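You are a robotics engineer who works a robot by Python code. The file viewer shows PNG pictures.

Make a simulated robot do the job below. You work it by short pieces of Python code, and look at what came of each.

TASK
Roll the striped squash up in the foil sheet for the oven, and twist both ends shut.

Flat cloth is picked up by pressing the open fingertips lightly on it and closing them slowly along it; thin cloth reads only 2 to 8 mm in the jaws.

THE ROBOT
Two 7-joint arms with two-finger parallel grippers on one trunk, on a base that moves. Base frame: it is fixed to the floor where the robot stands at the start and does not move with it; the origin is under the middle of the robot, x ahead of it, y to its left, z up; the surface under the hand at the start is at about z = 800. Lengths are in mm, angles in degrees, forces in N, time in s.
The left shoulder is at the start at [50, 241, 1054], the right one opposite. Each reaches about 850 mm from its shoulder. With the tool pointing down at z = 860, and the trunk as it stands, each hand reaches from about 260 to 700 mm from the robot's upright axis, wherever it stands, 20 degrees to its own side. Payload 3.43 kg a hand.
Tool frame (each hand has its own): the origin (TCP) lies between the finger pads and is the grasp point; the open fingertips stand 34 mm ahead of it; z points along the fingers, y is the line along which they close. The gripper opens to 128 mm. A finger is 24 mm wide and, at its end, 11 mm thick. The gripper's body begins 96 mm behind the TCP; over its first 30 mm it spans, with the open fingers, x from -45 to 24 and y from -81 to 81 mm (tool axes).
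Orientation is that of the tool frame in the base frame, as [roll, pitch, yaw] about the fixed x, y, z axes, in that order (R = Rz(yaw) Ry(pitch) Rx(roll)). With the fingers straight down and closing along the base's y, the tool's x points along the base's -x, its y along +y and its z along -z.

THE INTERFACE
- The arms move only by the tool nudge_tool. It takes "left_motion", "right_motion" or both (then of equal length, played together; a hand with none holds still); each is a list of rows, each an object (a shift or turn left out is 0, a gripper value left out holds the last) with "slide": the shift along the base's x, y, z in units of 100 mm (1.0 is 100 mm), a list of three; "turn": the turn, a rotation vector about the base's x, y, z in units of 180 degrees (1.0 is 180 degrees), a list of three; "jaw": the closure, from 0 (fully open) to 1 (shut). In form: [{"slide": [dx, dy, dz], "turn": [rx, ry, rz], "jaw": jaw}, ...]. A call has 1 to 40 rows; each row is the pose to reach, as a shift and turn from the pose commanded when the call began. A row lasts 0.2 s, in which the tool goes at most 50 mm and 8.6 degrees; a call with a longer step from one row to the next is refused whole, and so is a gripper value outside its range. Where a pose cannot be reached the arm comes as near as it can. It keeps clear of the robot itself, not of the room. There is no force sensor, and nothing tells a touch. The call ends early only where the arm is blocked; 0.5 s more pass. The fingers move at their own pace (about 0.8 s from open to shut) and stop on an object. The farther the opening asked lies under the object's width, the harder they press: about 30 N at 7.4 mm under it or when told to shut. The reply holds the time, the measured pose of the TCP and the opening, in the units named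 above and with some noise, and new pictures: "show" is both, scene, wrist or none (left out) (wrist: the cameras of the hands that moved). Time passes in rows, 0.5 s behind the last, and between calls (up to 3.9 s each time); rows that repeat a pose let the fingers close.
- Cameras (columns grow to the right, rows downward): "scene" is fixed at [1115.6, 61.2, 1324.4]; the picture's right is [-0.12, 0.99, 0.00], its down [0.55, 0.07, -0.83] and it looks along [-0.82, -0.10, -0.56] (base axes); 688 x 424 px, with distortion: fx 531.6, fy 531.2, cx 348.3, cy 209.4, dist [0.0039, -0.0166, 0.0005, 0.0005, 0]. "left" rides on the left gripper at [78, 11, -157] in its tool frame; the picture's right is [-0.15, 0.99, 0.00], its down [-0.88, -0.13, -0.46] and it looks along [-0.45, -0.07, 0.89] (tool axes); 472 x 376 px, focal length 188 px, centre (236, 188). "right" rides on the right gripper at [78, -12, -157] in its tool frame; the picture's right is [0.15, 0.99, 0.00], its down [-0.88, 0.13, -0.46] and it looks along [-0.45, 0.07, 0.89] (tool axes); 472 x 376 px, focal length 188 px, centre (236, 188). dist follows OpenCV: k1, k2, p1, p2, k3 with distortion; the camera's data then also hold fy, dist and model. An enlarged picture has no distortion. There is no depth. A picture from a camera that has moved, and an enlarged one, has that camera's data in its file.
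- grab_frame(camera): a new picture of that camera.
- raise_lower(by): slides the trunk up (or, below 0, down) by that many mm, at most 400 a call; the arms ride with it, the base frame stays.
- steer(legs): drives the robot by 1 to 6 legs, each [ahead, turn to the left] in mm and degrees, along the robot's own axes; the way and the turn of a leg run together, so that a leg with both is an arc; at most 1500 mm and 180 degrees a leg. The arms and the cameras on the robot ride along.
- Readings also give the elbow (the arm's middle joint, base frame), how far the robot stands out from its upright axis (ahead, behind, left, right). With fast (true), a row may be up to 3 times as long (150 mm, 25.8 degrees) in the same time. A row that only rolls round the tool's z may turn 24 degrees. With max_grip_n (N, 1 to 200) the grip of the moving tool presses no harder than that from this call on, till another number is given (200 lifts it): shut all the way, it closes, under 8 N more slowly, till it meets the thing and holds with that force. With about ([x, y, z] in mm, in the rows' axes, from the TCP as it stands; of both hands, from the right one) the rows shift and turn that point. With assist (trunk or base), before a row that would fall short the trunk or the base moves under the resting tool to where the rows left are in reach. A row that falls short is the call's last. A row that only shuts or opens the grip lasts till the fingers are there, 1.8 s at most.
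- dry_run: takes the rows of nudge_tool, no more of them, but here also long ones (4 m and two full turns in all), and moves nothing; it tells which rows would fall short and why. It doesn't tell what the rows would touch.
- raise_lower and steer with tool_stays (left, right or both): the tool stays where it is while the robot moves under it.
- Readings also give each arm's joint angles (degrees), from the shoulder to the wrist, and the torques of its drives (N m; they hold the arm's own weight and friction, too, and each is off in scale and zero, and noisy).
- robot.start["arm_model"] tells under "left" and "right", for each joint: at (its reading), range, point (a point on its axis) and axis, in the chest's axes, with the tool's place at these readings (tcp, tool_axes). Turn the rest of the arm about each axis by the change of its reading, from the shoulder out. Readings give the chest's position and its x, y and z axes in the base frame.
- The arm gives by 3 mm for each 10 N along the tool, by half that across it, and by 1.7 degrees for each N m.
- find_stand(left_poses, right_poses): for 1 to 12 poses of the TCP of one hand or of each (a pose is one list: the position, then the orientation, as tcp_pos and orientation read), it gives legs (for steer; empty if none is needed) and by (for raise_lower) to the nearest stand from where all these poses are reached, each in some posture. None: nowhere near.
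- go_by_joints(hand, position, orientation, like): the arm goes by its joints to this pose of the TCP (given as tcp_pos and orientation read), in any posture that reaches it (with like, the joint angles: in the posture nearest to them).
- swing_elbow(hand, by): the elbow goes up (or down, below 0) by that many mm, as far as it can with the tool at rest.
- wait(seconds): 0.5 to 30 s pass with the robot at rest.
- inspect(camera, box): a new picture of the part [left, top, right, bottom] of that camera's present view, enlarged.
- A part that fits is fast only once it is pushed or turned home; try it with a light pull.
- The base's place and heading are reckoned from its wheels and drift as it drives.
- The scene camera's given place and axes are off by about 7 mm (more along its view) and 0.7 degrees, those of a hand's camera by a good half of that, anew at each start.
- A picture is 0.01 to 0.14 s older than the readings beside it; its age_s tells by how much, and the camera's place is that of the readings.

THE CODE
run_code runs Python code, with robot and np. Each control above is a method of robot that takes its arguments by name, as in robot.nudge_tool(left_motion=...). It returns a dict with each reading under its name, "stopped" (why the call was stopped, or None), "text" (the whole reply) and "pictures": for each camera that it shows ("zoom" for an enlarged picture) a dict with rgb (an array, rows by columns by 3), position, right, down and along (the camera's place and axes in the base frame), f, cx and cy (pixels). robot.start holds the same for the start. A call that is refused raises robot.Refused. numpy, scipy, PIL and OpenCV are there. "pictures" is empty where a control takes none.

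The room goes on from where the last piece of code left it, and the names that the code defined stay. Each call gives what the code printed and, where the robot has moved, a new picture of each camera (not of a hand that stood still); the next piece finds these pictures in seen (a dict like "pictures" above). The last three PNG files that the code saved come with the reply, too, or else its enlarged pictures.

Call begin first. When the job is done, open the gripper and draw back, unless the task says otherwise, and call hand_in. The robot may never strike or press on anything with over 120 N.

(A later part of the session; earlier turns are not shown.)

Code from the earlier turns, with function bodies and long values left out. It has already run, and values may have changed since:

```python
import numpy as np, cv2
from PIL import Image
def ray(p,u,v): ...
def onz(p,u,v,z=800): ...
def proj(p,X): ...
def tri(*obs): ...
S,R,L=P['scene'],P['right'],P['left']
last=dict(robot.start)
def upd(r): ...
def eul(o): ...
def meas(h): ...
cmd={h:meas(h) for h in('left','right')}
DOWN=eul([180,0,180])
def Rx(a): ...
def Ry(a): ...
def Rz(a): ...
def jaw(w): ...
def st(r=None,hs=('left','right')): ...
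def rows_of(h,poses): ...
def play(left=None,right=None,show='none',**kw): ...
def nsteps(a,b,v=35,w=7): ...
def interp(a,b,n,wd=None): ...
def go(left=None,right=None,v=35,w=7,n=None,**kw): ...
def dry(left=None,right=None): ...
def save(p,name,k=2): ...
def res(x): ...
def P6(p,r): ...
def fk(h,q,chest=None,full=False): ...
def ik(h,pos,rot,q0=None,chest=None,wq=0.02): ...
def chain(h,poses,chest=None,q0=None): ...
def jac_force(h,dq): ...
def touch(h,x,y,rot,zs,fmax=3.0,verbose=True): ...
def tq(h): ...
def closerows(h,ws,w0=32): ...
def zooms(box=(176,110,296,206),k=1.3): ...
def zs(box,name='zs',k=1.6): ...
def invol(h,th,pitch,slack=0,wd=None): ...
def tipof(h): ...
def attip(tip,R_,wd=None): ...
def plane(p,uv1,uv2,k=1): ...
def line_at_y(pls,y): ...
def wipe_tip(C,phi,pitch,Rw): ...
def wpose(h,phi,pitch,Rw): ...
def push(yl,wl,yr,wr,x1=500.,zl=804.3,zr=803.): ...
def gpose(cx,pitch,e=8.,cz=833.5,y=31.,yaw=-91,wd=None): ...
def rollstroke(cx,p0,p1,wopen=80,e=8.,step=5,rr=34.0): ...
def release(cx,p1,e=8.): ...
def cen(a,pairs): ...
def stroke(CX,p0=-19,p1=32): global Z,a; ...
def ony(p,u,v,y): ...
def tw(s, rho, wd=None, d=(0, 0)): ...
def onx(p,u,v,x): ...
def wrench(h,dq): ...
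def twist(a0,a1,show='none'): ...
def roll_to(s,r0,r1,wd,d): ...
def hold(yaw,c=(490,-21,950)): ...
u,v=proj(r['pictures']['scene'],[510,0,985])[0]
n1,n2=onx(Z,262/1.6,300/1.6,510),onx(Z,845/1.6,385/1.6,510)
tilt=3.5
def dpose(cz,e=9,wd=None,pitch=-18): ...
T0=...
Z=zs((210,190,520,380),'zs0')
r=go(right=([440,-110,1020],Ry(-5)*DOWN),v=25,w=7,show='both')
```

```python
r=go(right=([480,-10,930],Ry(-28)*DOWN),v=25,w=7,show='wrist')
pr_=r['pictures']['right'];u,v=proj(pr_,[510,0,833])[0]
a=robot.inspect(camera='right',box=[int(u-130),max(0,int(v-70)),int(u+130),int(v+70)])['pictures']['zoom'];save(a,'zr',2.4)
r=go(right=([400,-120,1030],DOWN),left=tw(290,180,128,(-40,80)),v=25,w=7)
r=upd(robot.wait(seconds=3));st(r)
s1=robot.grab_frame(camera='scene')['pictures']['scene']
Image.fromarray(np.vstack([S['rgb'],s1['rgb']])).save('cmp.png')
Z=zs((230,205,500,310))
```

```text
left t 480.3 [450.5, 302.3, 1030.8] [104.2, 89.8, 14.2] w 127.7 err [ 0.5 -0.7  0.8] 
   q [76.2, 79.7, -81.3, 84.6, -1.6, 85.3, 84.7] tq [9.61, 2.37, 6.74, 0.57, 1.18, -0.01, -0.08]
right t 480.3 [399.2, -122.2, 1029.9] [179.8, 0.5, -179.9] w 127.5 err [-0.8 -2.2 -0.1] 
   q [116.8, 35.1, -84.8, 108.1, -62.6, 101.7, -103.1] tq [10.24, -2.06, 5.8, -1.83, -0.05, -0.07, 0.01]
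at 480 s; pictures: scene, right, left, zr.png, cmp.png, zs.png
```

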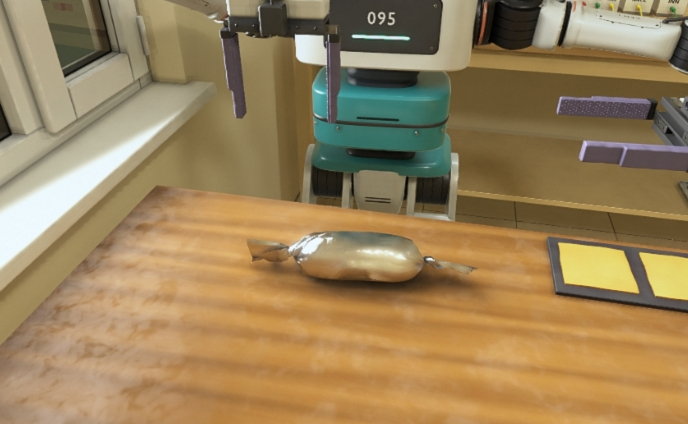

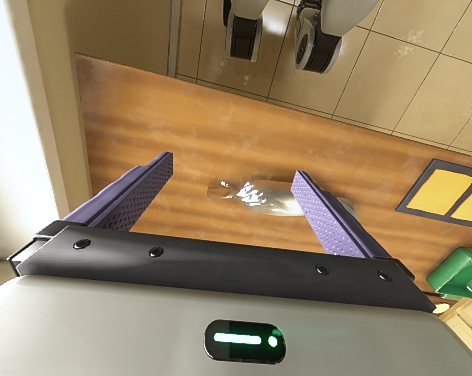

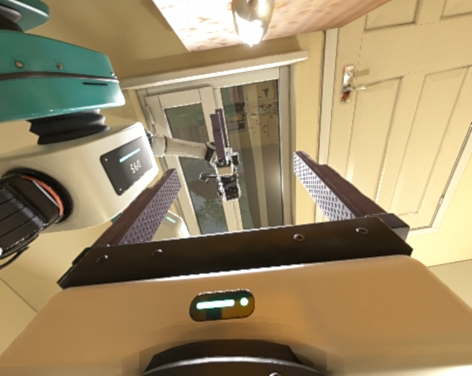

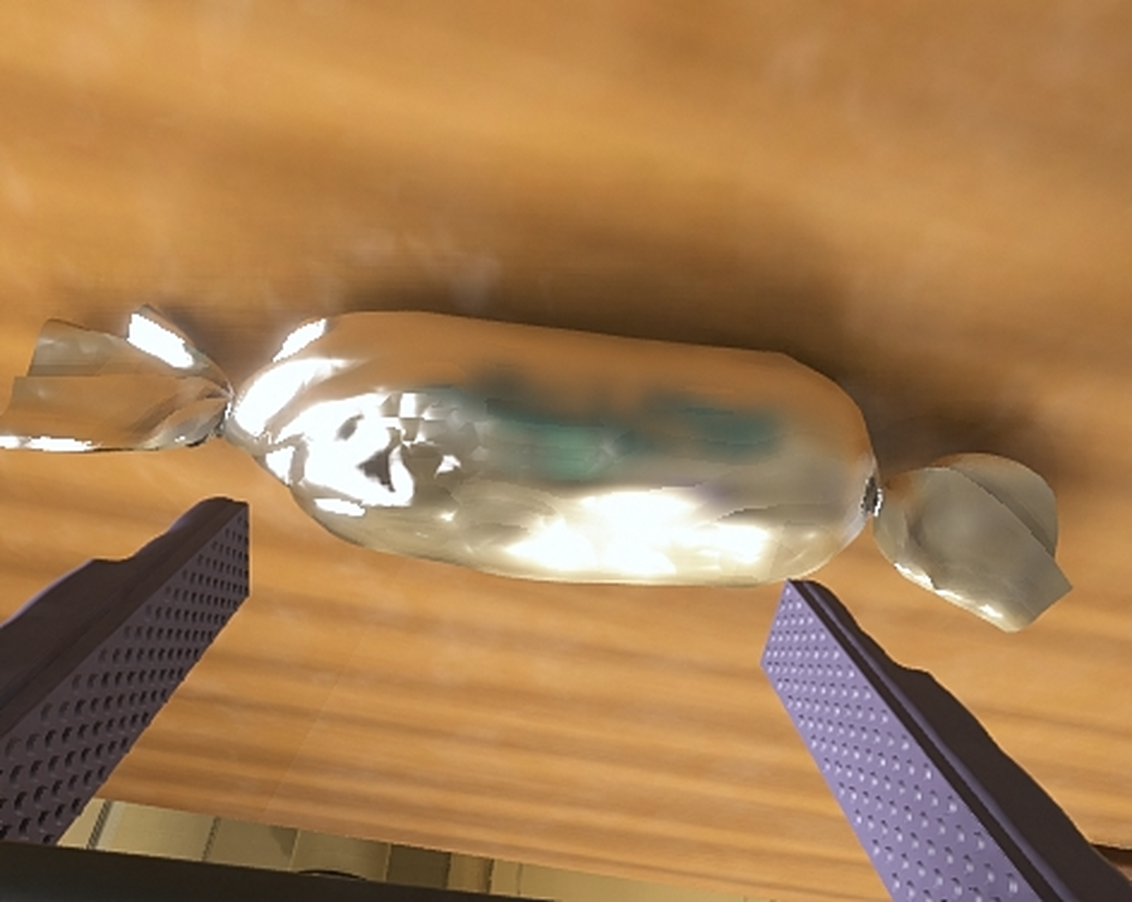

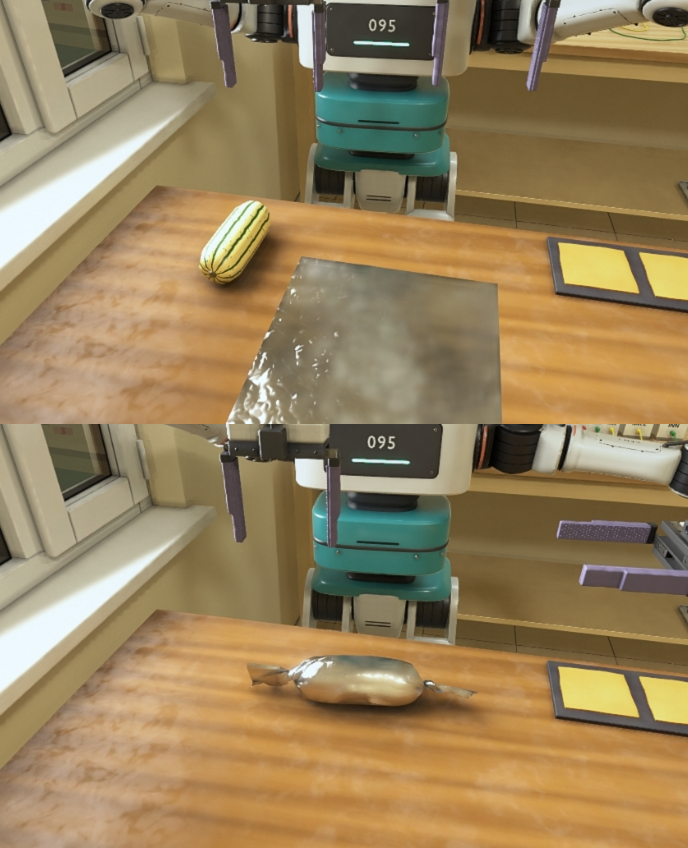

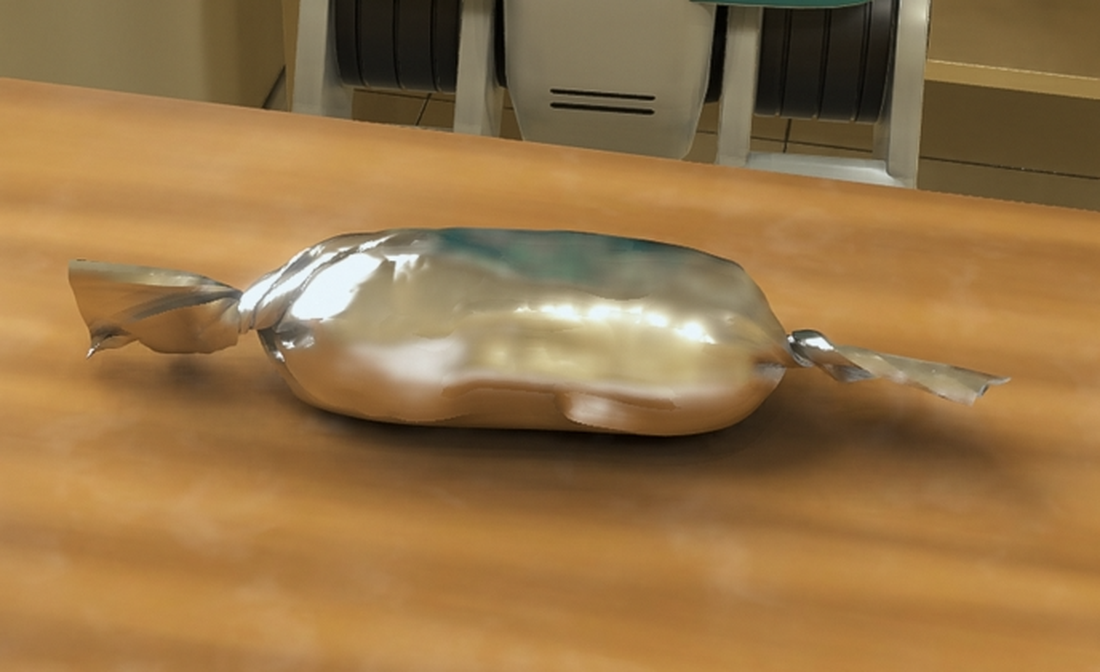

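Request:
hand_in()

```text
Handed in.
```

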